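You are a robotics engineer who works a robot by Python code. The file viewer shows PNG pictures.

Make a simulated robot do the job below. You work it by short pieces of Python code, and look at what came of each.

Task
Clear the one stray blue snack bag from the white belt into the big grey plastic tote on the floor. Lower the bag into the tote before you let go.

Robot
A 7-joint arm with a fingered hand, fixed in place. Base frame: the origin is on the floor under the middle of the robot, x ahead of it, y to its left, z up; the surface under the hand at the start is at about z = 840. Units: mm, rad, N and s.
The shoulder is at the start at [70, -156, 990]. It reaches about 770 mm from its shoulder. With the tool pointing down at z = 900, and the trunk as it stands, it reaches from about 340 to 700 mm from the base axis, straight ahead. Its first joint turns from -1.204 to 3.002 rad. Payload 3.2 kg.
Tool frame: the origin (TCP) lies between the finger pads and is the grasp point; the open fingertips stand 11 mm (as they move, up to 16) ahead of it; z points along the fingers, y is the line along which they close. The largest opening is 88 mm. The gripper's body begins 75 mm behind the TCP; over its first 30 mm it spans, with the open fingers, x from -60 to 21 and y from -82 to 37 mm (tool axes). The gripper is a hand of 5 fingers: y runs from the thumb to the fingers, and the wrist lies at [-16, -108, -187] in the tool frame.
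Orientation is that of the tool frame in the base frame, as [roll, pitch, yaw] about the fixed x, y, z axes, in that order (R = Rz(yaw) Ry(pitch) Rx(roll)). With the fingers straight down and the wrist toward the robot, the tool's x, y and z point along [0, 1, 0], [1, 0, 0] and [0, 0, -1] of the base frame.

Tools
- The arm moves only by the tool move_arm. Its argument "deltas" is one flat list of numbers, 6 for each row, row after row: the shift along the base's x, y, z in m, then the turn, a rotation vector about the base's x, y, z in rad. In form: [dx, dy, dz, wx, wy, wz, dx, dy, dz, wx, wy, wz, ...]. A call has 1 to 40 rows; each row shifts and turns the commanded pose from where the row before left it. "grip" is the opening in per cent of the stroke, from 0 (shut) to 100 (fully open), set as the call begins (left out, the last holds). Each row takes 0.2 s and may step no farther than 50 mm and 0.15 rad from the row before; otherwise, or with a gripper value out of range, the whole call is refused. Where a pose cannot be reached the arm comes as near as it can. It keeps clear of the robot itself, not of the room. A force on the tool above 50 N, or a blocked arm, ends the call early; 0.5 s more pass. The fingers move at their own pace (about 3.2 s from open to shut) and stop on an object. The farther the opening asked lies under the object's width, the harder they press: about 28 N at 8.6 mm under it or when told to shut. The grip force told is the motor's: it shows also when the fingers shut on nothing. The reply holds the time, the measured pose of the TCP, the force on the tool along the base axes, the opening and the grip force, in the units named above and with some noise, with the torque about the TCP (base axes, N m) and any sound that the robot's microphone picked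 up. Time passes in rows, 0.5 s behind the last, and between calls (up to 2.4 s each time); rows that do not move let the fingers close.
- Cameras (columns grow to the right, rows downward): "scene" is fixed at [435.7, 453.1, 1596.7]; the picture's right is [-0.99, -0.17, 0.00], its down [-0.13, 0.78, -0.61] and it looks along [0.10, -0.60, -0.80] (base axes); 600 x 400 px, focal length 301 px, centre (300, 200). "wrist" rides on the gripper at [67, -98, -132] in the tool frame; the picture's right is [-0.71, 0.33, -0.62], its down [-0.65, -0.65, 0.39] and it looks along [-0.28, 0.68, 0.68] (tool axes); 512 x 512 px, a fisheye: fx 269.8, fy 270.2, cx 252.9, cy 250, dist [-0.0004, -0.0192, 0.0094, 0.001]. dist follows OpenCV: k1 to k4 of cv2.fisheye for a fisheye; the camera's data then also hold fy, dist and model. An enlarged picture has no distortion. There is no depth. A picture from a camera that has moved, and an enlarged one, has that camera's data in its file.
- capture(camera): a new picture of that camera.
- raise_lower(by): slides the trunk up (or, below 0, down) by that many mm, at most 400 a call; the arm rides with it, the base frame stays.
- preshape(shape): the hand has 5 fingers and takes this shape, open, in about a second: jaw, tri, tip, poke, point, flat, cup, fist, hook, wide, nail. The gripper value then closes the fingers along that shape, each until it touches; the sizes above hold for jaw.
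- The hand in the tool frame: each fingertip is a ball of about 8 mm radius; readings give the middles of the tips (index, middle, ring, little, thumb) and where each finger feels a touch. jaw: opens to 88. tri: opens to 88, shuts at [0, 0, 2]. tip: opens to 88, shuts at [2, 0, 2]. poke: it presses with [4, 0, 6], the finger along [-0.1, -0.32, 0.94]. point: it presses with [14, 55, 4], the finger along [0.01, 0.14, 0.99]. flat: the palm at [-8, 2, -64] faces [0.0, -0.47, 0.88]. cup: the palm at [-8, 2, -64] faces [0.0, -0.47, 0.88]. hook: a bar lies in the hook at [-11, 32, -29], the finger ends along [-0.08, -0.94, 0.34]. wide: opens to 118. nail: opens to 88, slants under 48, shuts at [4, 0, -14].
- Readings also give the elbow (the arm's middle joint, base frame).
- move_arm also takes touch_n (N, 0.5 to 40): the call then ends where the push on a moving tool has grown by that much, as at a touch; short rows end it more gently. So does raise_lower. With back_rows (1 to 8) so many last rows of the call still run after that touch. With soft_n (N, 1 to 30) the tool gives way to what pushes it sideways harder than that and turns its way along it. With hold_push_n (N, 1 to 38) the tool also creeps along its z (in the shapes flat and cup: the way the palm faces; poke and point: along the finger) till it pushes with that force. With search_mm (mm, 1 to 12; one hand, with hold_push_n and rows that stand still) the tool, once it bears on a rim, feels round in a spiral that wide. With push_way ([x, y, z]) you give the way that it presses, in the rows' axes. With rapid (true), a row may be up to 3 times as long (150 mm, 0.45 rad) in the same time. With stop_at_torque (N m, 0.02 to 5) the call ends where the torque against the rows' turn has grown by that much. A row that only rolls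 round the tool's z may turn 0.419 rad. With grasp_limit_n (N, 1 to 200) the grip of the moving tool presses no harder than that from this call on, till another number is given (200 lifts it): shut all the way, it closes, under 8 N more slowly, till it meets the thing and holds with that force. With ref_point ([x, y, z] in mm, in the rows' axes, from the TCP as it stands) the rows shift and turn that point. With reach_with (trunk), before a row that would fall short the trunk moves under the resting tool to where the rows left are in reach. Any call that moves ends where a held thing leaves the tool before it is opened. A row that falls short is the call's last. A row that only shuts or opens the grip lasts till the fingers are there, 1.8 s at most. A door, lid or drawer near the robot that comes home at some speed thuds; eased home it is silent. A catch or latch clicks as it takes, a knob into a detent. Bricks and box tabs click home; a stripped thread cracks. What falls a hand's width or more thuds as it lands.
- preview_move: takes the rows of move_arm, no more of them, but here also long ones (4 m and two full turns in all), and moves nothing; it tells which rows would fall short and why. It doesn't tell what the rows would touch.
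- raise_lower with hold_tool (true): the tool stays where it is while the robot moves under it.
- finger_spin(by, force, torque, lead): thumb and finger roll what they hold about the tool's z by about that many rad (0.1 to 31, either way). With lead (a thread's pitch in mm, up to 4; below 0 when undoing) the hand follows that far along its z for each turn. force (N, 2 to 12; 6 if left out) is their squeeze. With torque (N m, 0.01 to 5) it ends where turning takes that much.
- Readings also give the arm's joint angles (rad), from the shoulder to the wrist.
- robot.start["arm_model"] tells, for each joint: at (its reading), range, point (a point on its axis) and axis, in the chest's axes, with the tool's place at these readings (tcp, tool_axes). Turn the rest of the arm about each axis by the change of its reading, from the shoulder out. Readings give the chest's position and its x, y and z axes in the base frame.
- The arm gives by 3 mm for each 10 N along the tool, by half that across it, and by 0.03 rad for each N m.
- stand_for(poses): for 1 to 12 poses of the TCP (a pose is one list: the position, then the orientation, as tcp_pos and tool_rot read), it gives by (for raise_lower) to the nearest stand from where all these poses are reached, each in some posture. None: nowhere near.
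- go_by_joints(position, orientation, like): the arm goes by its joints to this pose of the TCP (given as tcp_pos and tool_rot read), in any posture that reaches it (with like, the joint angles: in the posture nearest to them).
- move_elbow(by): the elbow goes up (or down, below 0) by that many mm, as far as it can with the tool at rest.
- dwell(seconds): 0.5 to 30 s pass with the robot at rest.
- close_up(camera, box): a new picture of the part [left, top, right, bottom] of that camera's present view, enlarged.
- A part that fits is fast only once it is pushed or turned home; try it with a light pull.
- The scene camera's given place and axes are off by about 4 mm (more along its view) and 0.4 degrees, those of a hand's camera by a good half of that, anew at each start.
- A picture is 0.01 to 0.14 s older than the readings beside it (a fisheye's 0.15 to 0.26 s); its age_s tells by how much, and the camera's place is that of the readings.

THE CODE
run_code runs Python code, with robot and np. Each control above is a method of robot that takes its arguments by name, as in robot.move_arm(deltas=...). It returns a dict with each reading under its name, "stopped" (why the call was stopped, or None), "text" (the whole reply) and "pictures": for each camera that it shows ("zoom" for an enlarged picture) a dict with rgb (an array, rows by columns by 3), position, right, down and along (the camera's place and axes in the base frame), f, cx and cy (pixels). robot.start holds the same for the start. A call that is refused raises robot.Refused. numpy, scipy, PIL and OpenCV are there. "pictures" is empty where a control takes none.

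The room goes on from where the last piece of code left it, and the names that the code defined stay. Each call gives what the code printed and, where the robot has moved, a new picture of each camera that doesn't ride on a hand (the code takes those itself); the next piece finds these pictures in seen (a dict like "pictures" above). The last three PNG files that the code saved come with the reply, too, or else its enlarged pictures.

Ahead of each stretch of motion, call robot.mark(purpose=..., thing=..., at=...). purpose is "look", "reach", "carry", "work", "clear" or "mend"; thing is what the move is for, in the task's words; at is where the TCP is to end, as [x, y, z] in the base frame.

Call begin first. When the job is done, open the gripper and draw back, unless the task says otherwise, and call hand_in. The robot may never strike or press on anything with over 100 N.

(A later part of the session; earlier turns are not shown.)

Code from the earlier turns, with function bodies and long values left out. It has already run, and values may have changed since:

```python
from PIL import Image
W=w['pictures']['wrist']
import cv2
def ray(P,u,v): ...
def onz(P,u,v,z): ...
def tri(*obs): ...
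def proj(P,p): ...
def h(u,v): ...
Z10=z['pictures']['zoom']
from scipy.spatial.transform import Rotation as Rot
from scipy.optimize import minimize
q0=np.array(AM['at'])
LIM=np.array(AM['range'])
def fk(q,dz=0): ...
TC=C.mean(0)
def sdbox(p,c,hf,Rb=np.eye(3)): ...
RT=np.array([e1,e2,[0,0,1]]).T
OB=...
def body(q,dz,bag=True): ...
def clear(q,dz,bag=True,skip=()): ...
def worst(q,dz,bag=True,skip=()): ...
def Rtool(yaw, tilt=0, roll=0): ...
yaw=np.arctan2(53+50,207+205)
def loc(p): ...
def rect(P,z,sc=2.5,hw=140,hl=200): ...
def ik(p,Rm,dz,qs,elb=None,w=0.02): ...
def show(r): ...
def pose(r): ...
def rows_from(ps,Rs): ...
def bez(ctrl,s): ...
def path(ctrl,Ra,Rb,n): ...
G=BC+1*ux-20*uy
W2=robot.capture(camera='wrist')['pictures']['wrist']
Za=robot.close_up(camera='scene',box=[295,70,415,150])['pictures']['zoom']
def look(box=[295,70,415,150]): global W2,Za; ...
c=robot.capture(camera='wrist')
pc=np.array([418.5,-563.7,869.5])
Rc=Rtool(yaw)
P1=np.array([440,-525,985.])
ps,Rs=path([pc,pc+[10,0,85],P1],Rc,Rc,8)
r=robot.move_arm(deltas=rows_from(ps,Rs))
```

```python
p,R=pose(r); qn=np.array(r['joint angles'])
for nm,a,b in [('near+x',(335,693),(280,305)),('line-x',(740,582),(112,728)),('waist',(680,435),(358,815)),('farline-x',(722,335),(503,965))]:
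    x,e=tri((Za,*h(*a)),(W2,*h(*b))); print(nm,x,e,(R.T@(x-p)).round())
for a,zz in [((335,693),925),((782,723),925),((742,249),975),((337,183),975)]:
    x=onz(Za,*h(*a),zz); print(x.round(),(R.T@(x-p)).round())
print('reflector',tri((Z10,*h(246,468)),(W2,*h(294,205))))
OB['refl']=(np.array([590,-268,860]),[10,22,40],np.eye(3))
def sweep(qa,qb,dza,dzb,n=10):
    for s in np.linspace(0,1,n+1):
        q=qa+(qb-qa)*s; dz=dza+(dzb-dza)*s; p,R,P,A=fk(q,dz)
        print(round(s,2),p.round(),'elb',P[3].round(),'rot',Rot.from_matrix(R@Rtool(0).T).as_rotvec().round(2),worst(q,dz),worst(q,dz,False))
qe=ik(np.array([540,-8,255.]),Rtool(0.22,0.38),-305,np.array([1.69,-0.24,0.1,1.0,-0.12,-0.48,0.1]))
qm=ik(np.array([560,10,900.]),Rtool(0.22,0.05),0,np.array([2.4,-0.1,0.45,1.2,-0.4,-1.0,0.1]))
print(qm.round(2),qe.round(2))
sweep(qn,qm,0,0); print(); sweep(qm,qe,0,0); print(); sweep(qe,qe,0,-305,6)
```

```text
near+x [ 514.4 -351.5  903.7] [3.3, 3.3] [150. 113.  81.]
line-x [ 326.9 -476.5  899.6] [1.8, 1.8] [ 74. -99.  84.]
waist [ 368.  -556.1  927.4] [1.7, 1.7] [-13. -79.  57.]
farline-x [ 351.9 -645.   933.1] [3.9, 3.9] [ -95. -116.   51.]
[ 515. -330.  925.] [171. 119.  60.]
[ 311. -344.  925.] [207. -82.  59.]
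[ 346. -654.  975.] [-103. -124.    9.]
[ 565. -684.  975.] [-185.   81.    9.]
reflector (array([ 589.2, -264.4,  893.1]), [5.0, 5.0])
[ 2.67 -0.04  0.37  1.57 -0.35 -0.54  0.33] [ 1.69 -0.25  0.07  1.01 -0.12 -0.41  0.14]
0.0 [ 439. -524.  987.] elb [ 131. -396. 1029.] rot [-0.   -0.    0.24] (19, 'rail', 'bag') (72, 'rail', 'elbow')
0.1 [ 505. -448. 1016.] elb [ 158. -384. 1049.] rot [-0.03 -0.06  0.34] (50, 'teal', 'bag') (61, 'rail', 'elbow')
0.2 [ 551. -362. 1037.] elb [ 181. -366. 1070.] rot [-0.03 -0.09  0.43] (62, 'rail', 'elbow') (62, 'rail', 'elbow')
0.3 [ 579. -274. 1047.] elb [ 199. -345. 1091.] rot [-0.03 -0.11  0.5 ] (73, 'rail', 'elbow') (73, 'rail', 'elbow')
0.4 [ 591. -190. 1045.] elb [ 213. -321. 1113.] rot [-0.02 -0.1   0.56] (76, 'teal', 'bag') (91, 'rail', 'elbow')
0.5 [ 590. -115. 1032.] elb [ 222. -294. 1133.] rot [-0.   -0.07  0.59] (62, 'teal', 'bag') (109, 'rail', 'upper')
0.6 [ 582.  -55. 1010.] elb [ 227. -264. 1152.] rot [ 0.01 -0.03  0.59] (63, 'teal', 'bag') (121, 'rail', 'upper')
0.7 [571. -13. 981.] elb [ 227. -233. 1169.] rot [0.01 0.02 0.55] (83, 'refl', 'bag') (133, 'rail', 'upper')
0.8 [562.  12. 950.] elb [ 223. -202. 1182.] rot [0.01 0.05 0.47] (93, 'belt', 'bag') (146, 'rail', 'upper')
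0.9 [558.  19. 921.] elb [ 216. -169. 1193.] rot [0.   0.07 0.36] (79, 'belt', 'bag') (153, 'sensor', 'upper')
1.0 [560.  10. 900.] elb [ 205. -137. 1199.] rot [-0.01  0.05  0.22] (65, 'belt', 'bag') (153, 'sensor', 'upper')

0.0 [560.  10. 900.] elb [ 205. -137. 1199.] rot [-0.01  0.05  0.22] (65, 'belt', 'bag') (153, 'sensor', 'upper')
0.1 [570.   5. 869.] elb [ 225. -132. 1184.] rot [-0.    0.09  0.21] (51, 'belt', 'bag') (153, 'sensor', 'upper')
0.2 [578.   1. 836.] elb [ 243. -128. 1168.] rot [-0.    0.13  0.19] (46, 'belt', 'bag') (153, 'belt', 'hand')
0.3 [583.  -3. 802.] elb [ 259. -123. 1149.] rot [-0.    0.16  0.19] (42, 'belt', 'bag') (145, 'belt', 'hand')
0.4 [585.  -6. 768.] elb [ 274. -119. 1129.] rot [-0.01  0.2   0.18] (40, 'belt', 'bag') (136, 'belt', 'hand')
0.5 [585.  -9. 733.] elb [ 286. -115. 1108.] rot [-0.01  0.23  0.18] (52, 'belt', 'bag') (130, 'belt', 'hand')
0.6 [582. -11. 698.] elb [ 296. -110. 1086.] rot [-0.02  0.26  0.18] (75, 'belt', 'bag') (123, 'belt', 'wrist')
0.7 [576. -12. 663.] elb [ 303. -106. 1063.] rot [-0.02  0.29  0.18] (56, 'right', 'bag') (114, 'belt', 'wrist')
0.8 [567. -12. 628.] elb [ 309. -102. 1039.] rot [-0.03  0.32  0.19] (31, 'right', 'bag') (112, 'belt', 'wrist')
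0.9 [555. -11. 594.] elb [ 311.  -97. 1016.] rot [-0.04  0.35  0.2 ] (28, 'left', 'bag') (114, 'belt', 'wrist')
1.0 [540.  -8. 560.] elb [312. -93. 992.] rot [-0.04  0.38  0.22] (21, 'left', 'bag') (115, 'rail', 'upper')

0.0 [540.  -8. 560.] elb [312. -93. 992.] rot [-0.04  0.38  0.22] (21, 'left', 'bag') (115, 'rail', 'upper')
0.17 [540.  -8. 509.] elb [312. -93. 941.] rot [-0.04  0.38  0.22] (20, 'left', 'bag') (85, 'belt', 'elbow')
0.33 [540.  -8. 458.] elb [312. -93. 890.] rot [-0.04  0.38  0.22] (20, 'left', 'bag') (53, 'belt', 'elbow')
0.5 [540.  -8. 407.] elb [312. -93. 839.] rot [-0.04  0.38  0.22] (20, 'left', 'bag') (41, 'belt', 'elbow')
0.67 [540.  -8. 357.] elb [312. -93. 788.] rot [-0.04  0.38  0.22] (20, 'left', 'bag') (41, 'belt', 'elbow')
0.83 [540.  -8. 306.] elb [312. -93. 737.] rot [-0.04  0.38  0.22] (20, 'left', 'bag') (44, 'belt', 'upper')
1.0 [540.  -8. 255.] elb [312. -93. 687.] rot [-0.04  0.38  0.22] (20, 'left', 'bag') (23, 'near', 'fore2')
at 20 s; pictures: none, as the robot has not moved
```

```python
s1=tri((Z10,*h(228,397)),(W2,*h(420,173)),(W,*h(453,229)));s2=tri((Z10,*h(133,355)),(W2,*h(533,158)),(W,*h(526,191)))
print(s1,s2, 'chute top',tri((Z10,*h(220,388)),(W2,*h(421,238)),(W,*h(452,274))))
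OB['s1']=(s1[0]-[0,0,50],[25,30,55],np.eye(3)); OB['s2']=(s2[0]-[0,0,50],[25,30,55],np.eye(3))
BAG=np.array([[150,113,81],[185,-88,85],[-135,-125,35],[-195,81,15],[0,-85,57],[-20,95,57],[0,0,100],[90,0,110],[-90,0,85],[170,10,85],[-165,-20,25]])
_body=body
def body(q,dz,bag=True):
    L,r_,n=_body(q,dz,False)
    if bag:
        p,R,_,_=fk(q,dz); L=np.vstack([L,p+BAG@R.T]); r_=np.r_[r_,[0]*len(BAG)]; n=n+['bag']*len(BAG)
    return L,r_,n
Rt=Rtool(0.40,0.35)
def f(x):
    p,R,P,A=fk(x[:7],x[7]*100); return p[2]/100+2*np.sum(Rot.from_matrix(R@Rt.T).as_rotvec()**2)
o=minimize(f,np.r_[qe,-3.05],method='SLSQP',bounds=[(a+.15,b-.15) for a,b in LIM]+[(-6,2)],constraints={'type':'ineq','fun':lambda x:(clear(x[:7],x[7]*100)[0].ravel()-20)/100})
p,R,P,A=fk(o.x[:7],o.x[7]*100); print(o.x.round(2),p.round(),P[3].round(),P[5].round(),Rot.from_matrix(R@Rt.T).as_rotvec().round(2)); print(((p+BAG@R.T-TC)@RT).round())
# cartesian carry, least-motion elbow
q=qn.copy()
ps,Rs=path([P1,[440,-250,1010],[470,0,1000],[545,25,960]],Rc,Rtool(0.40,0.0),14)
for a,b in zip(ps,Rs):
    q=ik(a,b,0,q); print(a.round(),q.round(2),fk(q)[2][3].round(),worst(q,0),worst(q,0,False))
for tp in ([480,20,960],[500,20,940]):
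    qm=ik(np.array(tp,float),Rtool(0.35,0.05),0,np.array([2.6,-0.1,0.7,1.6,-0.4,-0.6,0.3])); print(qm.round(2)); sweep(qn,qm,0,0)
```

```text
(array([ 621.7, -311.4,  957.6]), [4.8, 3.4, 1.6]) (array([ 724.3, -323.8,  989. ]), [4.3, 2.6, 1.8]) chute top (array([ 631.6, -341.7,  926.6]), [10.2, 3.4, 7.2])
[ 1.69 -0.25  0.14  1.01 -0.5  -0.48  0.63 -3.09] [538. -11. 249.] [311. -92. 681.] [509. -14. 463.] [-0.07  0.02 -0.37]
[[  39.  102. -430.]
 [-137.  177. -360.]
 [-213. -129. -280.]
 [ -31. -230. -335.]
 [-159.   -5. -324.]
 [  -0.  -61. -390.]
 [ -99.  -21. -396.]
 [ -85.   67. -411.]
 [-111. -110. -376.]
 [ -51.  143. -396.]
 [-120. -180. -308.]]
[ 440. -525.  985.] [ 2.12  1.38  1.63  0.88 -1.44 -1.62 -0.7 ] [ 132. -396. 1030.] (35, 'belt', 'bag') (71, 'rail', 'elbow')
[ 440. -517.  986.] [ 2.12  1.41  1.63  0.94 -1.44 -1.61 -0.66] [ 127. -398. 1027.] (36, 'belt', 'bag') (74, 'rail', 'elbow')
[ 440. -493.  988.] [ 2.12  1.46  1.63  1.09 -1.43 -1.6  -0.57] [ 116. -401. 1020.] (38, 'belt', 'bag') (82, 'rail', 'elbow')
[ 441. -457.  991.] [ 2.12  1.51  1.63  1.28 -1.42 -1.59 -0.44] [ 104. -404. 1013.] (41, 'belt', 'bag') (84, 'rail', 'fore1')
[ 442. -410.  994.] [ 2.12  1.55  1.63  1.48 -1.41 -1.57 -0.3 ] [  97. -405. 1009.] (44, 'belt', 'bag') (85, 'rail', 'fore1')
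[ 444. -356.  996.] [ 2.12  1.55  1.63  1.65 -1.4  -1.54 -0.14] [  97. -405. 1008.] (46, 'belt', 'bag') (85, 'rail', 'fore1')
[ 448. -297.  998.] [ 2.12  1.51  1.63  1.79 -1.4  -1.51  0.03] [ 106. -403. 1014.] (46, 'teal', 'bag') (84, 'rail', 'fore1')
[ 454. -236.  999.] [ 2.12  1.42  1.63  1.89 -1.42 -1.47  0.2 ] [ 125. -398. 1025.] (44, 'teal', 'bag') (76, 'rail', 'elbow')
[ 461. -174.  998.] [ 2.11  1.28  1.62  1.94 -1.44 -1.43  0.37] [ 152. -388. 1041.] (20, 's1', 'bag') (60, 'rail', 'elbow')
[ 472. -116.  995.] [ 2.1   1.12  1.61  1.93 -1.48 -1.39  0.51] [ 184. -369. 1058.] (20, 's1', 'bag') (50, 'rail', 'elbow')
[486. -64. 989.] [ 2.08  0.95  1.59  1.88 -1.51 -1.35  0.61] [ 215. -343. 1072.] (50, 'rail', 'elbow') (50, 'rail', 'elbow')
[502. -21. 982.] [ 2.06  0.79  1.57  1.79 -1.55 -1.31  0.67] [ 241. -315. 1081.] (55, 'rail', 'elbow') (55, 'rail', 'elbow')
[521.   8. 972.] [ 2.03  0.67  1.55  1.68 -1.57 -1.28  0.68] [ 260. -290. 1083.] (57, 'rail', 'elbow') (57, 'rail', 'elbow')
[538.  22. 964.] [ 2.    0.6   1.54  1.6  -1.59 -1.25  0.66] [ 271. -274. 1081.] (56, 'rail', 'elbow') (56, 'rail', 'elbow')
[545.  25. 960.] [ 1.99  0.58  1.53  1.57 -1.59 -1.23  0.65] [ 274. -269. 1080.] (55, 'rail', 'elbow') (55, 'rail', 'elbow')
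[ 2.95  0.14  0.5   1.82 -0.42 -0.65  0.33]
0.0 [ 439. -524.  987.] elb [ 131. -396. 1029.] rot [-0.   -0.    0.24] (37, 'belt', 'bag') (72, 'rail', 'elbow')
0.1 [ 499. -448. 1029.] elb [ 152. -385. 1049.] rot [-0.03 -0.08  0.35] (37, 's1', 'bag') (65, 'rail', 'elbow')
0.2 [ 538. -361. 1064.] elb [ 170. -371. 1071.] rot [-0.05 -0.14  0.45] (48, 'teal', 'bag') (69, 'rail', 'elbow')
0.3 [ 557. -272. 1087.] elb [ 182. -354. 1095.] rot [-0.06 -0.18  0.54] (35, 's1', 'bag') (84, 'rail', 'elbow')
0.4 [ 559. -186. 1097.] elb [ 190. -334. 1119.] rot [-0.05 -0.19  0.62] (65, 's1', 'bag') (104, 'rail', 'elbow')
0.5 [ 549. -110. 1093.] elb [ 192. -312. 1144.] rot [-0.05 -0.17  0.67] (106, 's1', 'bag') (122, 'rail', 'upper')
0.6 [ 532.  -49. 1076.] elb [ 190. -287. 1166.] rot [-0.04 -0.13  0.69] (114, 's1', 'bag') (133, 'rail', 'upper')
0.7 [ 514.   -5. 1050.] elb [ 183. -262. 1187.] rot [-0.03 -0.07  0.67] (142, 's1', 'bag') (146, 'rail', 'upper')
0.8 [ 497.   21. 1019.] elb [ 172. -235. 1204.] rot [-0.02 -0.02  0.61] (152, 'belt', 'bag') (153, 'sensor', 'upper')
0.9 [485.  29. 987.] elb [ 157. -207. 1219.] rot [-0.02  0.03  0.5 ] (129, 'belt', 'bag') (153, 'sensor', 'upper')
1.0 [480.  20. 960.] elb [ 141. -179. 1229.] rot [-0.01  0.05  0.35] (105, 'belt', 'bag') (153, 'sensor', 'upper')
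[ 2.87  0.11  0.48  1.78 -0.43 -0.6   0.32]
0.0 [ 439. -524.  987.] elb [ 131. -396. 1029.] rot [-0.   -0.    0.24] (37, 'belt', 'bag') (72, 'rail', 'elbow')
0.1 [ 500. -449. 1025.] elb [ 153. -385. 1049.] rot [-0.04 -0.08  0.34] (36, 's1', 'bag') (64, 'rail', 'elbow')
0.2 [ 542. -363. 1056.] elb [ 172. -370. 1070.] rot [-0.05 -0.13  0.44] (40, 'teal', 'bag') (67, 'rail', 'elbow')
0.3 [ 564. -274. 1076.] elb [ 186. -353. 1093.] rot [-0.06 -0.17  0.53] (23, 's1', 'bag') (80, 'rail', 'elbow')
0.4 [ 569. -188. 1083.] elb [ 196. -332. 1117.] rot [-0.05 -0.17  0.61] (50, 's1', 'bag') (99, 'rail', 'elbow')
0.5 [ 562. -112. 1077.] elb [ 200. -309. 1140.] rot [-0.04 -0.15  0.66] (87, 's1', 'bag') (119, 'rail', 'upper')
0.6 [ 548.  -51. 1058.] elb [ 200. -284. 1161.] rot [-0.03 -0.11  0.68] (94, 's1', 'bag') (129, 'rail', 'upper')
0.7 [ 531.   -6. 1031.] elb [ 195. -257. 1181.] rot [-0.02 -0.06  0.66] (126, 's1', 'bag') (141, 'rail', 'upper')
0.8 [516.  20. 999.] elb [ 187. -230. 1198.] rot [-0.02 -0.01  0.6 ] (133, 'belt', 'bag') (151, 'rail', 'upper')
0.9 [505.  28. 968.] elb [ 175. -201. 1212.] rot [-0.01  0.03  0.49] (111, 'belt', 'bag') (153, 'sensor', 'upper')
1.0 [500.  20. 940.] elb [ 161. -172. 1222.] rot [-0.01  0.05  0.35] (89, 'belt', 'bag') (153, 'sensor', 'upper')
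at 20 s; pictures: none, as the robot has not moved
```

```python
PE=np.array([542,8,560.]); RE=Rtool(0.22,0.33)@Rot.from_euler('z',-0.16).as_matrix()
qe=ik(PE,RE,0,np.array([1.69,-0.24,0.25,1.0,-0.3,-0.48,0.2]))
print(qe.round(2)); print(((PE+BAG@RE.T-TC)@RT).round().tolist()); sweep(qe,qe,0,-310,5)
for end in ([490,-20,1000],[500,30,995]):
    q=qn.copy()
    ps,Rs=path([P1,[430,-250,1025],[440,-40,1020],end],Rc,Rtool(0.33,0.0),14)
    wl=[]
    for a,b in zip(ps,Rs):
        q=ik(a,b,0,q); wl.append(worst(q,0))
    print(end,q.round(2),sorted(wl)[:4]); sweep(q,qe,0,0)
```

```text
[ 1.67 -0.12  0.27  1.02 -0.35 -0.37  0.06]
[[5.0, 160.0, -97.0], [-189.0, 163.0, -35.0], [-160.0, -158.0, 8.0], [47.0, -185.0, -42.0], [-150.0, -19.0, -19.0], [21.0, -10.0, -77.0], [-85.0, -5.0, -87.0], [-101.0, 83.0, -91.0], [-66.0, -94.0, -77.0], [-96.0, 164.0, -67.0], [-55.0, -172.0, -18.0]]
0.0 [542.   8. 560.] elb [ 317. -119.  986.] rot [-0.01  0.33  0.38] (15, 'right', 'bag') (95, 'rail', 'elbow')
0.2 [542.   8. 498.] elb [ 317. -119.  924.] rot [-0.01  0.33  0.38] (15, 'right', 'bag') (52, 'belt', 'elbow')
0.4 [542.   8. 436.] elb [ 317. -119.  862.] rot [-0.01  0.33  0.38] (15, 'right', 'bag') (17, 'belt', 'elbow')
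0.6 [542.   8. 374.] elb [ 317. -119.  800.] rot [-0.01  0.33  0.38] (15, 'right', 'bag') (15, 'belt', 'elbow')
0.8 [542.   8. 312.] elb [ 317. -119.  738.] rot [-0.01  0.33  0.38] (15, 'right', 'bag') (23, 'belt', 'upper')
1.0 [542.   8. 250.] elb [ 317. -119.  676.] rot [-0.01  0.33  0.38] (15, 'right', 'bag') (17, 'near', 'fore2')
[490, -20, 1000] [ 2.1   0.78  1.59  1.8  -1.54 -1.38  0.74] [(35, 'belt', 'bag'), (36, 'belt', 'bag'), (39, 'belt', 'bag'), (39, 'rail', 'bag')]
0.0 [ 490.  -20. 1000.] elb [ 238. -313. 1089.] rot [ 0.   -0.    0.33] (64, 'rail', 'elbow') (64, 'rail', 'elbow')
0.1 [491.   7. 939.] elb [ 256. -294. 1084.] rot [0.04 0.16 0.41] (58, 'rail', 'elbow') (58, 'rail', 'elbow')
0.2 [488.  27. 880.] elb [ 272. -275. 1078.] rot [0.08 0.3  0.45] (52, 'rail', 'elbow') (52, 'rail', 'elbow')
0.3 [483.  41. 825.] elb [ 285. -256. 1069.] rot [0.11 0.41 0.47] (46, 'rail', 'elbow') (46, 'rail', 'elbow')
0.4 [480.  49. 772.] elb [ 297. -236. 1059.] rot [0.14 0.49 0.47] (44, 'rail', 'elbow') (44, 'rail', 'elbow')
0.5 [479.  50. 723.] elb [ 306. -216. 1048.] rot [0.16 0.54 0.45] (45, 'rail', 'elbow') (45, 'rail', 'elbow')
0.6 [481.  46. 677.] elb [ 312. -196. 1036.] rot [0.16 0.56 0.42] (43, 'left', 'bag') (50, 'rail', 'elbow')
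0.7 [488.  37. 637.] elb [ 317. -177. 1024.] rot [0.14 0.54 0.39] (6, 'left', 'bag') (58, 'rail', 'elbow')
0.8 [501.  26. 603.] elb [ 319. -157. 1011.] rot [0.1  0.5  0.37] (2, 'left', 'bag') (68, 'rail', 'elbow')
0.9 [519.  15. 577.] elb [ 319. -138.  998.] rot [0.05 0.43 0.37] (19, 'left', 'bag') (81, 'rail', 'elbow')
1.0 [542.   8. 560.] elb [ 317. -119.  986.] rot [-0.01  0.33  0.38] (15, 'right', 'bag') (95, 'rail', 'elbow')
[500, 30, 995] [ 2.09  0.61  1.58  1.7  -1.57 -1.36  0.81] [(35, 'belt', 'bag'), (36, 'belt', 'bag'), (38, 's1', 'bag'), (39, 'belt', 'bag')]
0.0 [500.  30. 995.] elb [ 261. -276. 1099.] rot [ 0.   -0.    0.33] (71, 'rail', 'upper') (71, 'rail', 'upper')
0.1 [499.  49. 932.] elb [ 274. -259. 1091.] rot [0.02 0.16 0.4 ] (66, 'rail', 'upper') (66, 'rail', 'upper')
0.2 [494.  63. 873.] elb [ 286. -243. 1082.] rot [0.05 0.29 0.44] (61, 'rail', 'elbow') (61, 'rail', 'elbow')
0.3 [489.  70. 817.] elb [ 296. -227. 1071.] rot [0.08 0.39 0.46] (58, 'rail', 'elbow') (58, 'rail', 'elbow')
0.4 [485.  72. 766.] elb [ 304. -211. 1060.] rot [0.1  0.47 0.46] (57, 'rail', 'elbow') (57, 'rail', 'elbow')
0.5 [483.  70. 718.] elb [ 310. -195. 1048.] rot [0.12 0.52 0.45] (58, 'rail', 'elbow') (58, 'rail', 'elbow')
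0.6 [486.  62. 675.] elb [ 315. -179. 1036.] rot [0.12 0.54 0.43] (45, 'left', 'bag') (62, 'rail', 'elbow')
0.7 [492.  50. 636.] elb [ 318. -163. 1023.] rot [0.11 0.52 0.4 ] (16, 'left', 'bag') (68, 'rail', 'elbow')
0.8 [504.  36. 603.] elb [ 319. -148. 1010.] rot [0.09 0.48 0.38] (-4, 'left', 'bag') (76, 'rail', 'elbow')
0.9 [520.  21. 578.] elb [ 319. -133.  998.] rot [0.04 0.42 0.37] (14, 'left', 'bag') (85, 'rail', 'elbow')
1.0 [542.   8. 560.] elb [ 317. -119.  986.] rot [-0.01  0.33  0.38] (15, 'right', 'bag') (95, 'rail', 'elbow')
at 20 s; pictures: none, as the robot has not moved
```

```python
PE=np.array([543,17,560.]); RE=Rtool(0.22,0.30)@Rot.from_euler('z',-0.14).as_matrix()
qe=ik(PE,RE,0,np.array([1.69,-0.3,0.08,1.0,-0.1,-0.48,0.0]))
print(qe.round(2)); print(((PE+BAG@RE.T-TC)@RT).round().tolist()); sweep(qe,qe,0,-310,5)
for end in ([590,20,985],):
    q=qn.copy()
    ps,Rs=path([P1,[425,-250,1030],[410,10,1025],end],Rc,Rtool(0.33,0.0),16)
    for a,b in zip(ps,Rs):
        q=ik(a,b,0,q); print(a.round(),worst(q,0),worst(q,0,False))
    print(end,q.round(2)); sweep(q,qe,0,0)
ps,Rs=path([P1,[425,-250,1030],[410,10,1025],end],Rc,Rtool(0.33,0.0),19)
print(np.linalg.norm(np.diff(ps,axis=0),axis=1).max(), robot.preview_move(deltas=rows_from(ps,Rs))['text'])
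```

```text
[ 1.69 -0.23  0.14  1.04 -0.09 -0.31 -0.04]
[[14.0, 167.0, -96.0], [-182.0, 174.0, -40.0], [-160.0, -148.0, 6.0], [48.0, -179.0, -38.0], [-147.0, -9.0, -22.0], [26.0, -4.0, -75.0], [-79.0, 3.0, -88.0], [-94.0, 92.0, -93.0], [-63.0, -86.0, -77.0], [-87.0, 173.0, -69.0], [-54.0, -163.0, -17.0]]
0.0 [543.  17. 560.] elb [312. -97. 991.] rot [-0.01  0.3   0.36] (21, 'right', 'bag') (112, 'rail', 'upper')
0.2 [543.  17. 498.] elb [312. -97. 929.] rot [-0.01  0.3   0.36] (21, 'right', 'bag') (73, 'belt', 'elbow')
0.4 [543.  17. 436.] elb [312. -97. 867.] rot [-0.01  0.3   0.36] (21, 'right', 'bag') (41, 'belt', 'elbow')
0.6 [543.  17. 374.] elb [312. -97. 805.] rot [-0.01  0.3   0.36] (21, 'right', 'bag') (37, 'belt', 'elbow')
0.8 [543.  17. 312.] elb [312. -97. 743.] rot [-0.01  0.3   0.36] (21, 'right', 'bag') (39, 'belt', 'upper')
1.0 [543.  17. 250.] elb [312. -97. 681.] rot [-0.01  0.3   0.36] (18, 'near', 'fore2') (18, 'near', 'fore2')
[ 440. -525.  985.] (35, 'belt', 'bag') (71, 'rail', 'elbow')
[ 440. -518.  986.] (36, 'belt', 'bag') (74, 'rail', 'elbow')
[ 439. -498.  989.] (39, 'belt', 'bag') (81, 'rail', 'elbow')
[ 437. -468.  994.] (40, 'rail', 'bag') (86, 'rail', 'fore1')
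[ 435. -428.  999.] (38, 'rail', 'bag') (88, 'rail', 'fore1')
[ 433. -381. 1004.] (46, 'sensor', 'bag') (90, 'rail', 'fore1')
[ 432. -328. 1009.] (59, 'belt', 'bag') (92, 'rail', 'fore1')
[ 432. -272. 1013.] (66, 'belt', 'bag') (89, 'rail', 'elbow')
[ 435. -214. 1016.] (60, 's1', 'bag') (76, 'rail', 'elbow')
[ 441. -156. 1017.] (45, 's1', 'bag') (63, 'rail', 'elbow')
[ 454. -101. 1015.] (43, 's1', 'bag') (58, 'rail', 'elbow')
[ 474.  -52. 1011.] (62, 'rail', 'elbow') (62, 'rail', 'elbow')
[ 503.  -15. 1005.] (67, 'rail', 'elbow') (67, 'rail', 'elbow')
[535.   7. 997.] (66, 'rail', 'upper') (66, 'rail', 'upper')
[564.  17. 991.] (63, 'rail', 'upper') (63, 'rail', 'upper')
[583.  19. 987.] (63, 'rail', 'upper') (63, 'rail', 'upper')
[590.  20. 985.] (62, 'rail', 'upper') (62, 'rail', 'upper')
[590, 20, 985] [ 1.99  0.43  1.55  1.27 -1.58 -1.27  0.55]
0.0 [590.  20. 985.] elb [ 287. -236. 1086.] rot [ 0.   -0.    0.33] (62, 'rail', 'upper') (62, 'rail', 'upper')
0.1 [579.  48. 920.] elb [ 295. -220. 1078.] rot [0.01 0.12 0.42] (63, 'rail', 'upper') (63, 'rail', 'upper')
0.2 [564.  68. 860.] elb [ 302. -205. 1068.] rot [0.04 0.22 0.48] (64, 'rail', 'upper') (64, 'rail', 'upper')
0.3 [548.  80. 804.] elb [ 308. -190. 1059.] rot [0.06 0.31 0.51] (67, 'rail', 'upper') (67, 'rail', 'upper')
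0.4 [534.  86. 753.] elb [ 312. -176. 1049.] rot [0.08 0.38 0.52] (72, 'rail', 'upper') (72, 'rail', 'upper')
0.5 [522.  86. 707.] elb [ 315. -161. 1038.] rot [0.1  0.43 0.52] (77, 'rail', 'elbow') (77, 'rail', 'elbow')
0.6 [515.  80. 666.] elb [ 317. -148. 1028.] rot [0.1  0.45 0.49] (47, 'left', 'bag') (83, 'rail', 'upper')
0.7 [513.  69. 630.] elb [ 317. -134. 1018.] rot [0.1  0.45 0.46] (31, 'left', 'bag') (89, 'rail', 'upper')
0.8 [517.  54. 600.] elb [ 317. -122. 1009.] rot [0.07 0.42 0.42] (9, 'left', 'bag') (96, 'rail', 'upper')
0.9 [527.  36. 576.] elb [ 315. -109. 1000.] rot [0.04 0.37 0.39] (2, 'left', 'bag') (104, 'rail', 'upper')
1.0 [543.  17. 560.] elb [312. -97. 991.] rot [-0.01  0.3   0.36] (21, 'right', 'bag') (112, 'rail', 'upper')
49.41322010204374 every row is in reach
fingertips at the last pose, as now bent (base frame): [[586.0, 26.0, 987.0], [595.0, 15.0, 980.0], [614.0, 0.0, 985.0], [629.0, -12.0, 996.0], [581.0, 10.0, 984.0]]
at 23 s; pictures: scene
```

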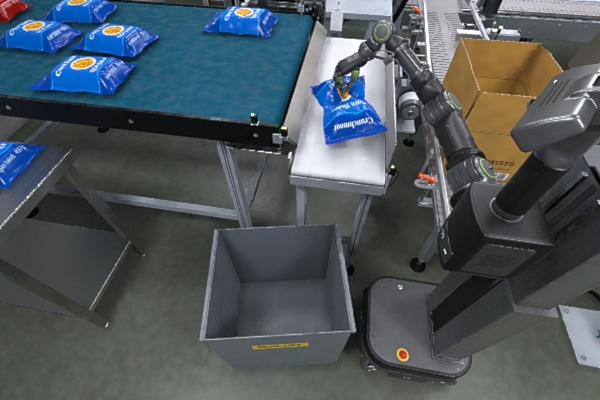

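```python
r=robot.dwell(seconds=0.5); show(r); look([270,40,435,150])
```

```text
{'stopped': None, 'time': 26.4, 'tcp_pos': [441.3, -524.5, 984.0], 'tool_rot': [3.139, -0.004, 1.816], 'contact_force': [0.8, 0.6, -3.9], 'ft_torque': [0.03, -0.05, 0.04], 'grip_width': 0.0, 'gripper_force': 19.7}
   mean force [-0.15, -0.01, -4.59]
   shape wide
   fingertips [[9.8, -1.5, -1.6], [-6.9, 5.3, 5.1], [-27.4, 16.0, -0.5], [-43.3, 26.6, -12.5], [-8.7, -9.4, -1.0]]
   joint angles [2.122, 1.388, 1.632, 0.89, -1.44, -1.616, -0.693]
   elbow [129.0, -394.1, 1026.4]
   trunk travel left (down, up) [-615.0, 225.0]
   chest position [1.2, -2.8, 989.3]
at 28 s; pictures: scene, w.png, za.png
```

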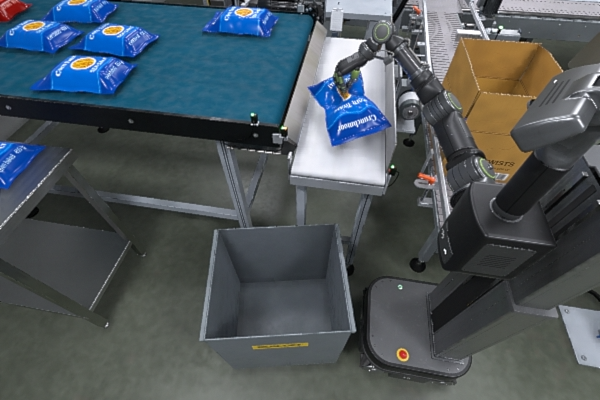

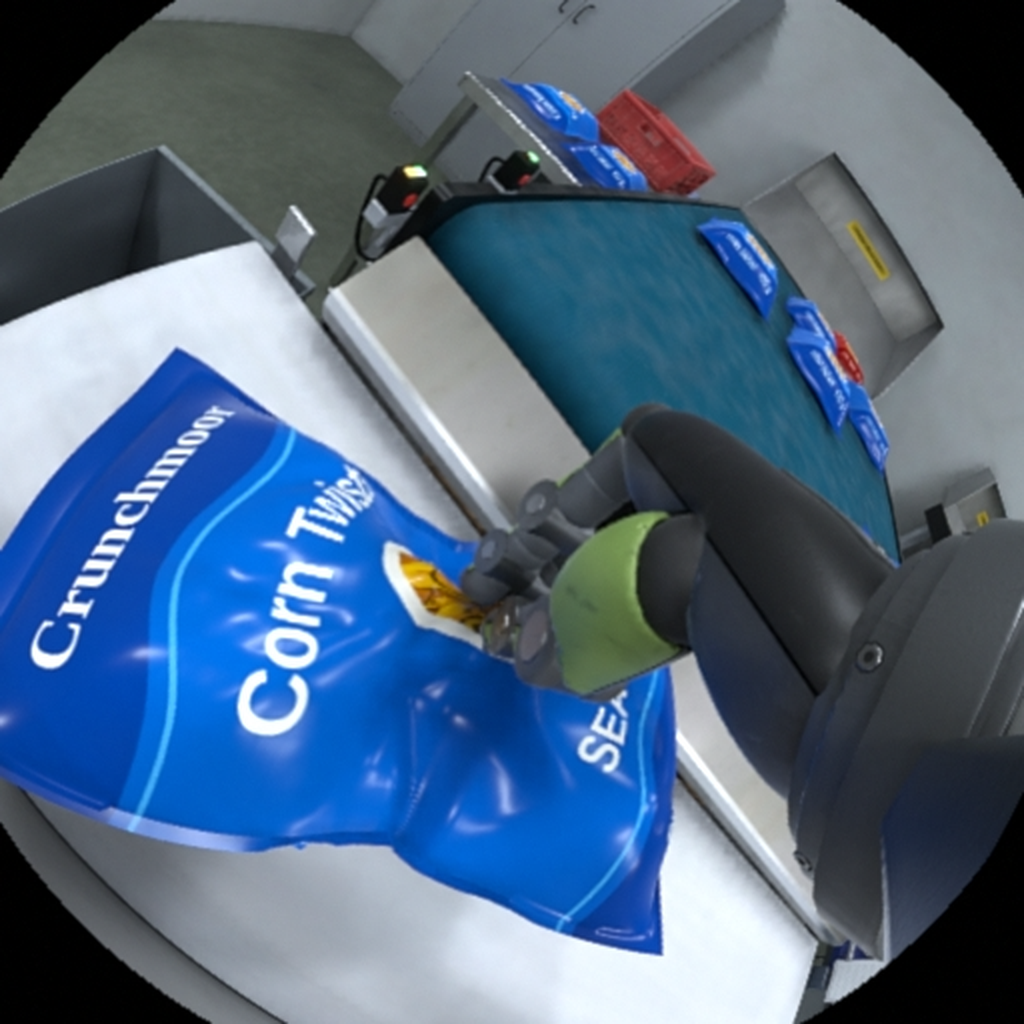

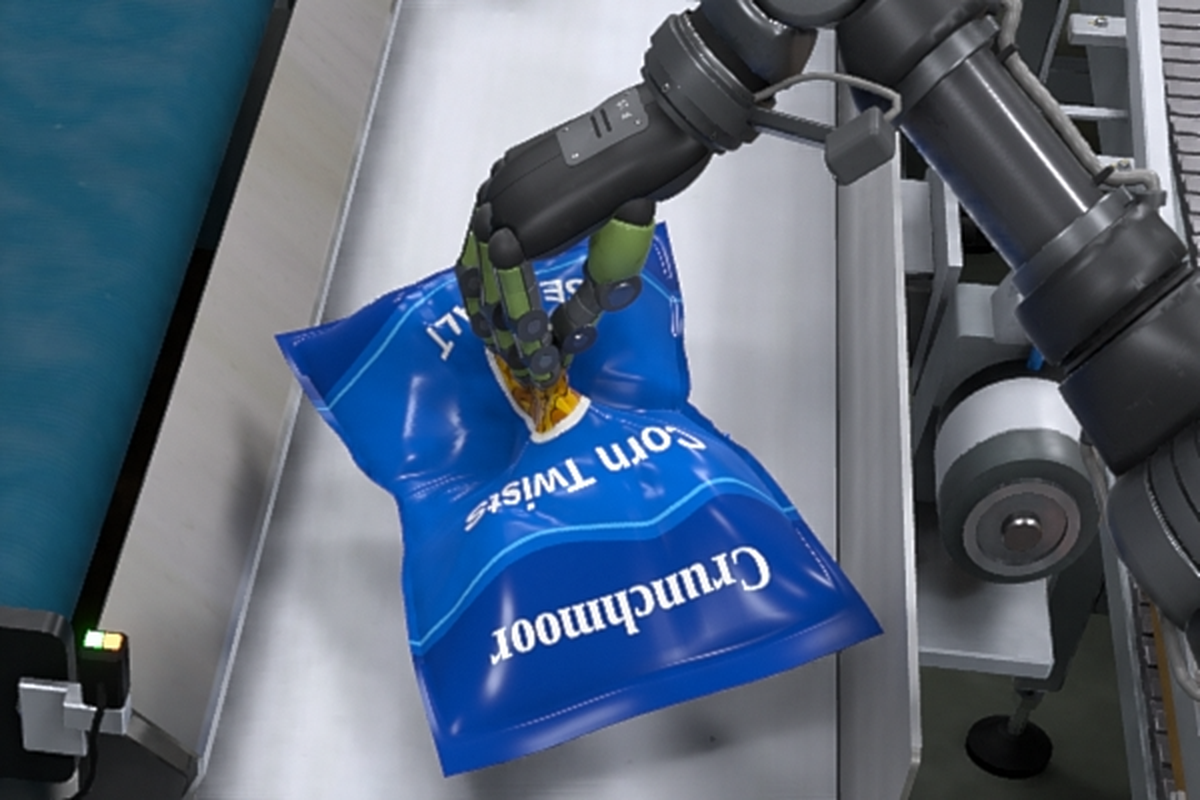

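```python
Wa,Zaa=W2,Za
look([270,40,435,150])
def flow(A,B,mask):
    a=cv2.cvtColor(A['rgb'],cv2.COLOR_RGB2GRAY); b=cv2.cvtColor(B['rgb'],cv2.COLOR_RGB2GRAY)
    pts=np.array(mask,np.float32).reshape(-1,1,2)/2
    n,st,_=cv2.calcOpticalFlowPyrLK(a,b,pts,None,winSize=(17,17),maxLevel=2)
    return (n-pts).reshape(-1,2).round(1).tolist()
wp=[(60,645),(215,420),(275,700),(330,505),(400,560),(600,750),(180,355),(655,945)]
sp=[(445,770),(878,632),(280,338),(500,645),(750,570),(540,435),(580,485)]
print(flow(Wa,W2,wp)); print(flow(Zaa,Za,sp))
a=robot.close_up(camera='wrist',box=[185,240,305,360])['pictures']['zoom']; b=robot.close_up(camera='scene',box=[315,66,375,106])['pictures']['zoom']
im=Image.new('RGB',(1600,700)); im.paste(Image.fromarray(a['rgb']).resize((700,700),Image.LANCZOS),(0,0)); im.paste(Image.fromarray(b['rgb']).resize((900,600),Image.LANCZOS),(700,0)); im.save('pin.png')
```

```text
[[-1.2999999523162842, -4.099999904632568], [0.6000000238418579, -2.799999952316284], [-0.5, -2.0999999046325684], [0.699999988079071, -1.899999976158142], [0.4000000059604645, -0.8999999761581421], [-1.2999999523162842, 0.30000001192092896], [0.800000011920929, -3.5999999046325684], [-3.0999999046325684, 1.2000000476837158]]
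[[4.099999904632568, -0.6000000238418579], [2.4000000953674316, -3.5999999046325684], [-3.0, 6.300000190734863], [2.9000000953674316, -0.6000000238418579], [2.0, -2.0999999046325684], [-0.30000001192092896, 0.10000000149011612], [1.2000000476837158, -0.800000011920929]]
at 33 s; pictures: w.png, za.png, pin.png
```

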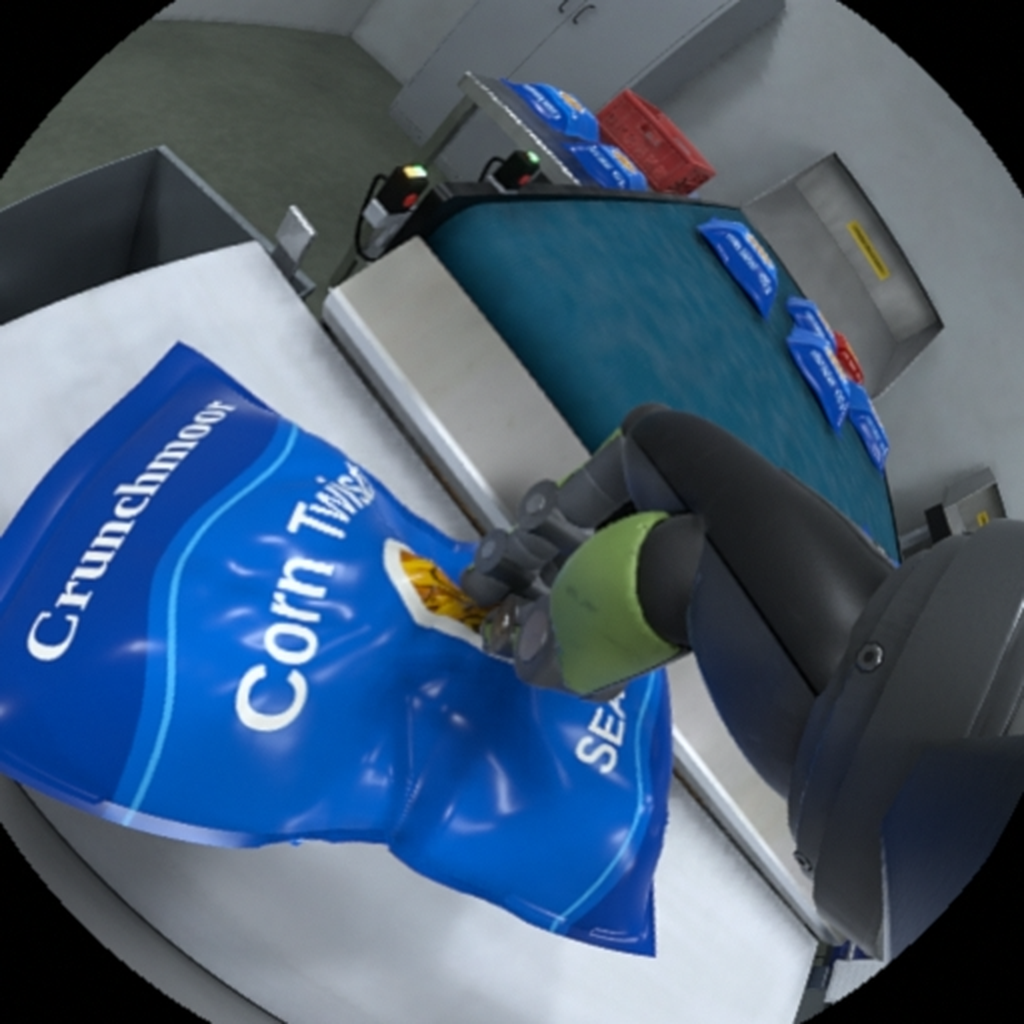

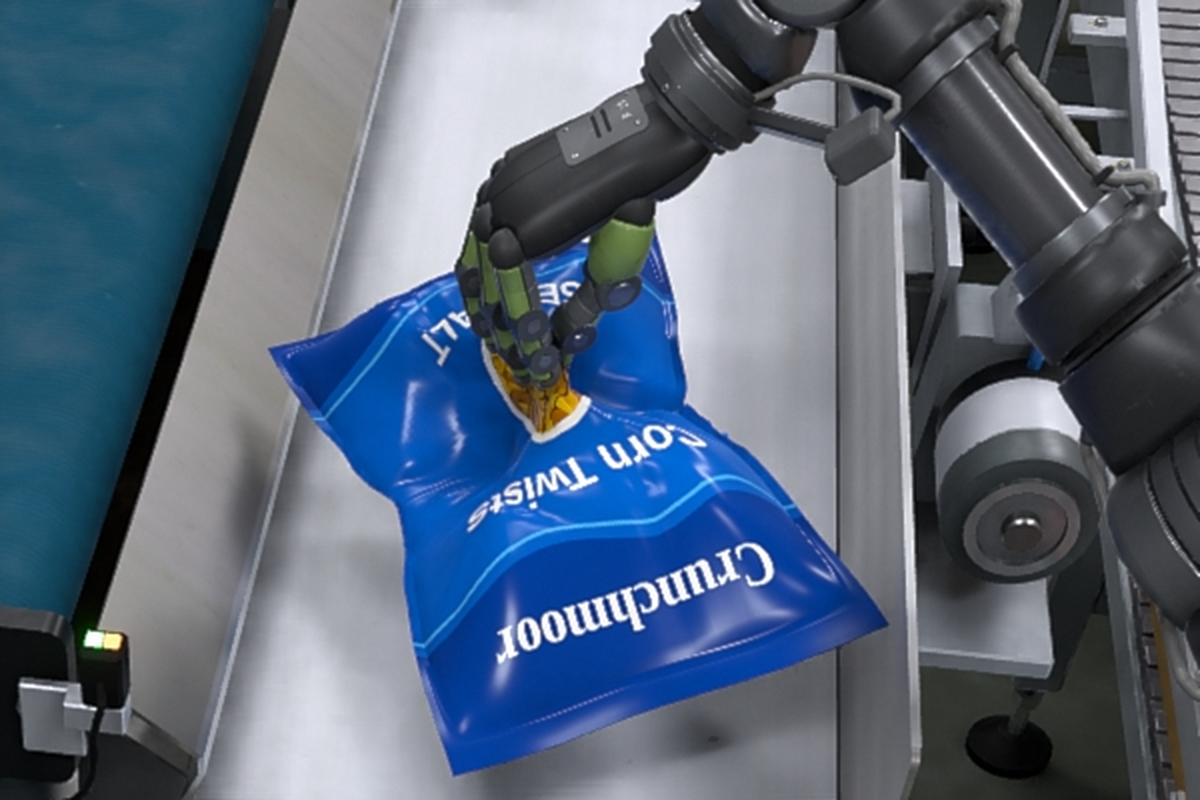

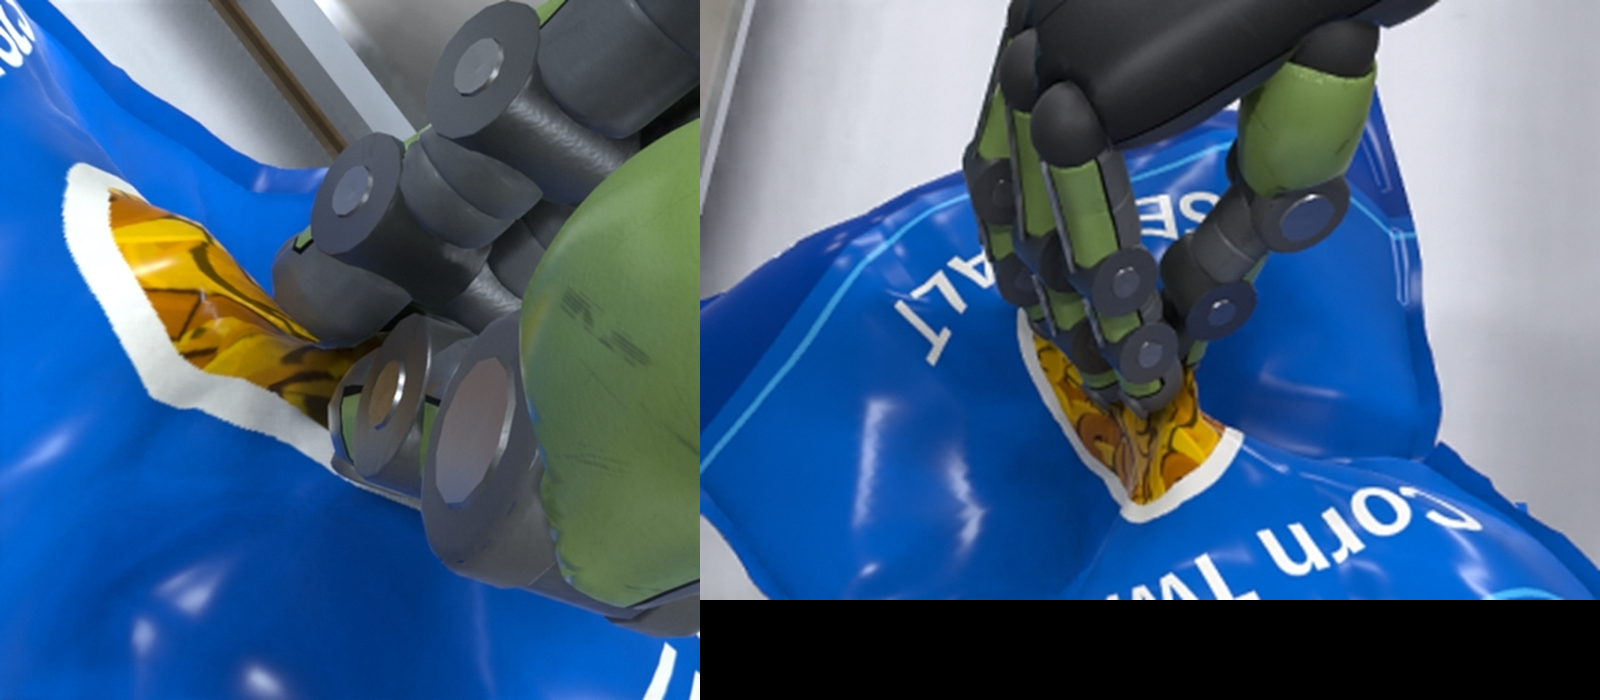

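```python
p,R=pose(r)
pts={}
for nm,a,b in [('near+x',(453,776),(179,341)),('line-x',(797,507),(125,822)),('line+x',(417,655),(296,425)),('waist',(686,405),(388,843)),('C',(775,565),(45,660)),('ring',(538,441),(388,541))]:
    x,e=tri((Za,*h(*a)),(W2,*h(*b))); pts[nm]=x; print(nm,x,e,(R.T@(x-p)).round())
for zz in (880,900,920,940):
    print(zz,onz(Za,*h(888,625),zz).round(),onz(Za,*h(269,348),zz).round(),onz(W2,*h(655,956),zz).round(),onz(Za,*h(655,228),zz).round())
```

```text
near+x [ 457.7 -335.3  878.3] [1.2, 1.2] [179.  62. 107.]
line-x [ 307.  -501.5  929.1] [0.3, 0.3] [  55. -125.   55.]
line+x [ 484.5 -412.8  885. ] [1.5, 1.5] [ 97.  69. 100.]
waist [ 366.3 -568.1  936.9] [0.9, 0.9] [-24. -83.  47.]
C [ 319.  -448.1  932.9] [1.5, 1.5] [ 104. -100.   51.]
ring [ 437.6 -488.7  959.8] [0.7, 0.7] [36.  5. 24.]
880 [ 251. -481.  880.] [ 598. -672.  880.] [ 423. -816.  880.] [ 386. -838.  880.]
900 [ 256. -455.  900.] [ 594. -640.  900.] [ 415. -788.  900.] [ 387. -802.  900.]
920 [ 261. -429.  920.] [ 589. -609.  920.] [ 407. -760.  920.] [ 388. -766.  920.]
940 [ 266. -402.  940.] [ 585. -577.  940.] [ 399. -732.  940.] [ 390. -730.  940.]
at 33 s; pictures: none, as the robot has not moved
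```

```python
BAG=(np.array([[458,-335,878],[264,-410,933],[393,-722,945],[594,-640,900],[366,-568,937],[505,-490,890],[430,-525,865],[395,-440,865],[465,-610,875],[361,-372,900],[493,-681,920]])-p)@R
q=q0.copy(); ps,Rs=path([np.array([316,-443.4,1040.7]),G+[0,0,985],G+[0,0,935]],Rtool(0),Rtool(yaw),9)
for a,b in zip(ps,Rs): q=ik(a,b,0,q)
print('pred',q.round(2))
P2=np.array([440,-335,1040.]); R2=Rtool(0.05)
q2=ik(P2,R2,0,np.array([2.85,1.4,0.95,1.6,-1.4,-1.6,0.])); print(q2.round(2)); sweep(qn,q2,0,0,5)
PE=np.array([543,17,580.]); RE=Rtool(0.22,0.28)@Rot.from_euler('z',0.17).as_matrix()
q=q2.copy(); ps,Rs=path([P2,[440,-60,1050],[520,40,1120],[570,40,950],[570,25,800]],R2,Rtool(0.05,0.1),12)
for a,b in zip(ps,Rs):
    q=ik(a,b,0,q); print(a.round(),q.round(2),fk(q)[2][3].round(),worst(q,0),worst(q,0,False))
qe=ik(PE,RE,0,np.array([1.69,-0.3,0.08,1.0,-0.1,-0.48,0.3])); print(qe.round(2)); sweep(q,qe,0,0,6)
```

```text
pred [ 1.96  1.46  1.7   0.81 -1.4  -1.56 -0.86]
[ 2.87  1.44  0.96  1.71 -1.46 -1.59  0.2 ]
0.0 [ 439. -524.  987.] elb [ 131. -396. 1029.] rot [-0.   -0.    0.24] (-3, 'rail', 'bag') (72, 'rail', 'elbow')
0.2 [ 448. -490. 1010.] elb [ 124. -397. 1033.] rot [-0.01  0.    0.21] (4, 'teal', 'bag') (79, 'rail', 'elbow')
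0.4 [ 452. -453. 1026.] elb [ 118. -398. 1036.] rot [-0.01  0.    0.17] (7, 'teal', 'bag') (86, 'rail', 'elbow')
0.6 [ 451. -414. 1037.] elb [ 112. -399. 1038.] rot [-0.01  0.    0.13] (18, 'teal', 'bag') (92, 'rail', 'elbow')
0.8 [ 448. -375. 1041.] elb [ 105. -400. 1038.] rot [-0.01  0.    0.09] (27, 'teal', 'bag') (98, 'rail', 'elbow')
1.0 [ 440. -335. 1040.] elb [ 100. -401. 1038.] rot [0.   0.   0.05] (37, 'teal', 'bag') (103, 'rail', 'elbow')
[ 440. -335. 1040.] [ 2.87  1.44  0.96  1.71 -1.46 -1.59  0.2 ] [ 100. -401. 1038.] (37, 'teal', 'bag') (103, 'rail', 'elbow')
[ 440. -323. 1040.] [ 2.87  1.43  0.96  1.73 -1.45 -1.59  0.24] [ 101. -400. 1041.] (37, 'teal', 'bag') (103, 'rail', 'elbow')
[ 441. -291. 1042.] [ 2.86  1.38  0.96  1.79 -1.42 -1.57  0.33] [ 104. -397. 1052.] (37, 'teal', 'bag') (105, 'rail', 'elbow')
[ 444. -242. 1046.] [ 2.84  1.27  0.97  1.85 -1.37 -1.52  0.47] [ 113. -388. 1075.] (37, 'teal', 'bag') (111, 'rail', 'elbow')
[ 451. -181. 1051.] [ 2.79  1.1   1.01  1.85 -1.3  -1.46  0.62] [ 130. -368. 1110.] (21, 's1', 'bag') (125, 'rail', 'elbow')
[ 466. -113. 1056.] [ 2.71  0.87  1.06  1.78 -1.24 -1.4   0.75] [ 157. -331. 1147.] (27, 's1', 'bag') (134, 'rail', 'upper')
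[ 491.  -44. 1051.] [ 2.61  0.61  1.1   1.63 -1.2  -1.34  0.84] [ 191. -280. 1171.] (86, 'teal', 'bag') (133, 'rail', 'upper')
[ 525.    9. 1015.] [ 2.48  0.41  1.1   1.48 -1.22 -1.25  0.9 ] [ 226. -234. 1169.] (111, 'refl', 'bag') (128, 'rail', 'upper')
[550.  28. 953.] [ 2.36  0.33  1.04  1.46 -1.28 -1.13  0.96] [ 251. -216. 1152.] (83, 'belt', 'bag') (120, 'rail', 'upper')
[563.  31. 893.] [ 2.26  0.31  0.98  1.48 -1.35 -1.02  1.03] [ 267. -209. 1134.] (54, 'belt', 'bag') (110, 'rail', 'upper')
[568.  29. 844.] [ 2.19  0.29  0.93  1.49 -1.42 -0.93  1.09] [ 279. -206. 1118.] (47, 'belt', 'bag') (101, 'rail', 'upper')
[570.  26. 812.] [ 2.14  0.28  0.89  1.5  -1.47 -0.87  1.13] [ 285. -204. 1107.] (44, 'belt', 'bag') (96, 'rail', 'upper')
[570.  25. 800.] [ 2.12  0.27  0.87  1.5  -1.49 -0.85  1.15] [ 288. -203. 1103.] (43, 'belt', 'bag') (94, 'rail', 'elbow')
[ 1.8  -0.4   0.03  1.15 -0.34 -0.32  0.65]
0.0 [570.  25. 800.] elb [ 288. -203. 1103.] rot [-0.    0.1   0.05] (43, 'belt', 'bag') (94, 'rail', 'elbow')
0.17 [549.  24. 737.] elb [ 298. -178. 1090.] rot [-0.02  0.24  0.06] (62, 'belt', 'bag') (97, 'rail', 'elbow')
0.33 [533.  20. 686.] elb [ 304. -153. 1076.] rot [-0.03  0.33  0.05] (23, 'left', 'bag') (102, 'rail', 'upper')
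0.5 [524.  14. 645.] elb [ 308. -129. 1061.] rot [-0.04  0.38  0.04] (26, 'left', 'bag') (110, 'rail', 'upper')
0.67 [523.  10. 614.] elb [ 308. -105. 1046.] rot [-0.04  0.38  0.03] (24, 'left', 'bag') (119, 'rail', 'upper')
0.83 [529.  10. 593.] elb [ 305.  -82. 1030.] rot [-0.05  0.34  0.03] (27, 'left', 'bag') (128, 'rail', 'upper')
1.0 [543.  17. 580.] elb [ 299.  -59. 1015.] rot [-0.05  0.27  0.05] (22, 'left', 'bag') (135, 'sensor', 'upper')
at 33 s; pictures: none, as the robot has not moved
```

```python
def rpy(R): return [float(x) for x in Rot.from_matrix(R).as_euler('xyz')]
def pin():
    return robot.close_up(camera='wrist',box=[185,240,305,360])['pictures']['zoom']
pin0=Image.open('pin.png').crop((0,0,700,700))
P2=np.array([432,-335,1058.]); R2=Rtool(0.05)
q2=ik(P2,R2,0,np.array([2.8,1.4,1.05,1.6,-1.4,-1.6,0.]))
r=robot.go_by_joints(position=P2.tolist(),orientation=rpy(R2),like=q2.tolist()); show(r)
look([255,45,450,175]); a=pin()
im=Image.new('RGB',(1400,700)); im.paste(pin0,(0,0)); im.paste(Image.fromarray(a['rgb']).resize((700,700),Image.LANCZOS),(700,0)); im.save('pin2.png')
```

```text
{'stopped': None, 'time': 37.1, 'tcp_pos': [432.4, -334.6, 1057.9], 'tool_rot': [3.14, 0.004, 1.622], 'contact_force': [-1.1, 0.3, -5.1], 'ft_torque': [0.02, -0.03, -0.02], 'grip_width': 0.0, 'gripper_force': 19.7}
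   shape wide
   fingertips [[9.8, -1.5, -1.6], [-6.9, 5.3, 5.1], [-28.2, 16.3, 0.0], [-43.3, 26.6, -12.5], [-8.0, -8.0, -1.5]]
   joint angles [2.819, 1.422, 1.068, 1.679, -1.452, -1.646, 0.197]
   elbow [102.7, -396.2, 1044.5]
   trunk travel left (down, up) [-615.0, 225.0]
   chest position [1.0, -1.5, 989.2]
at 39 s; pictures: scene, w.png, za.png, pin2.png
```

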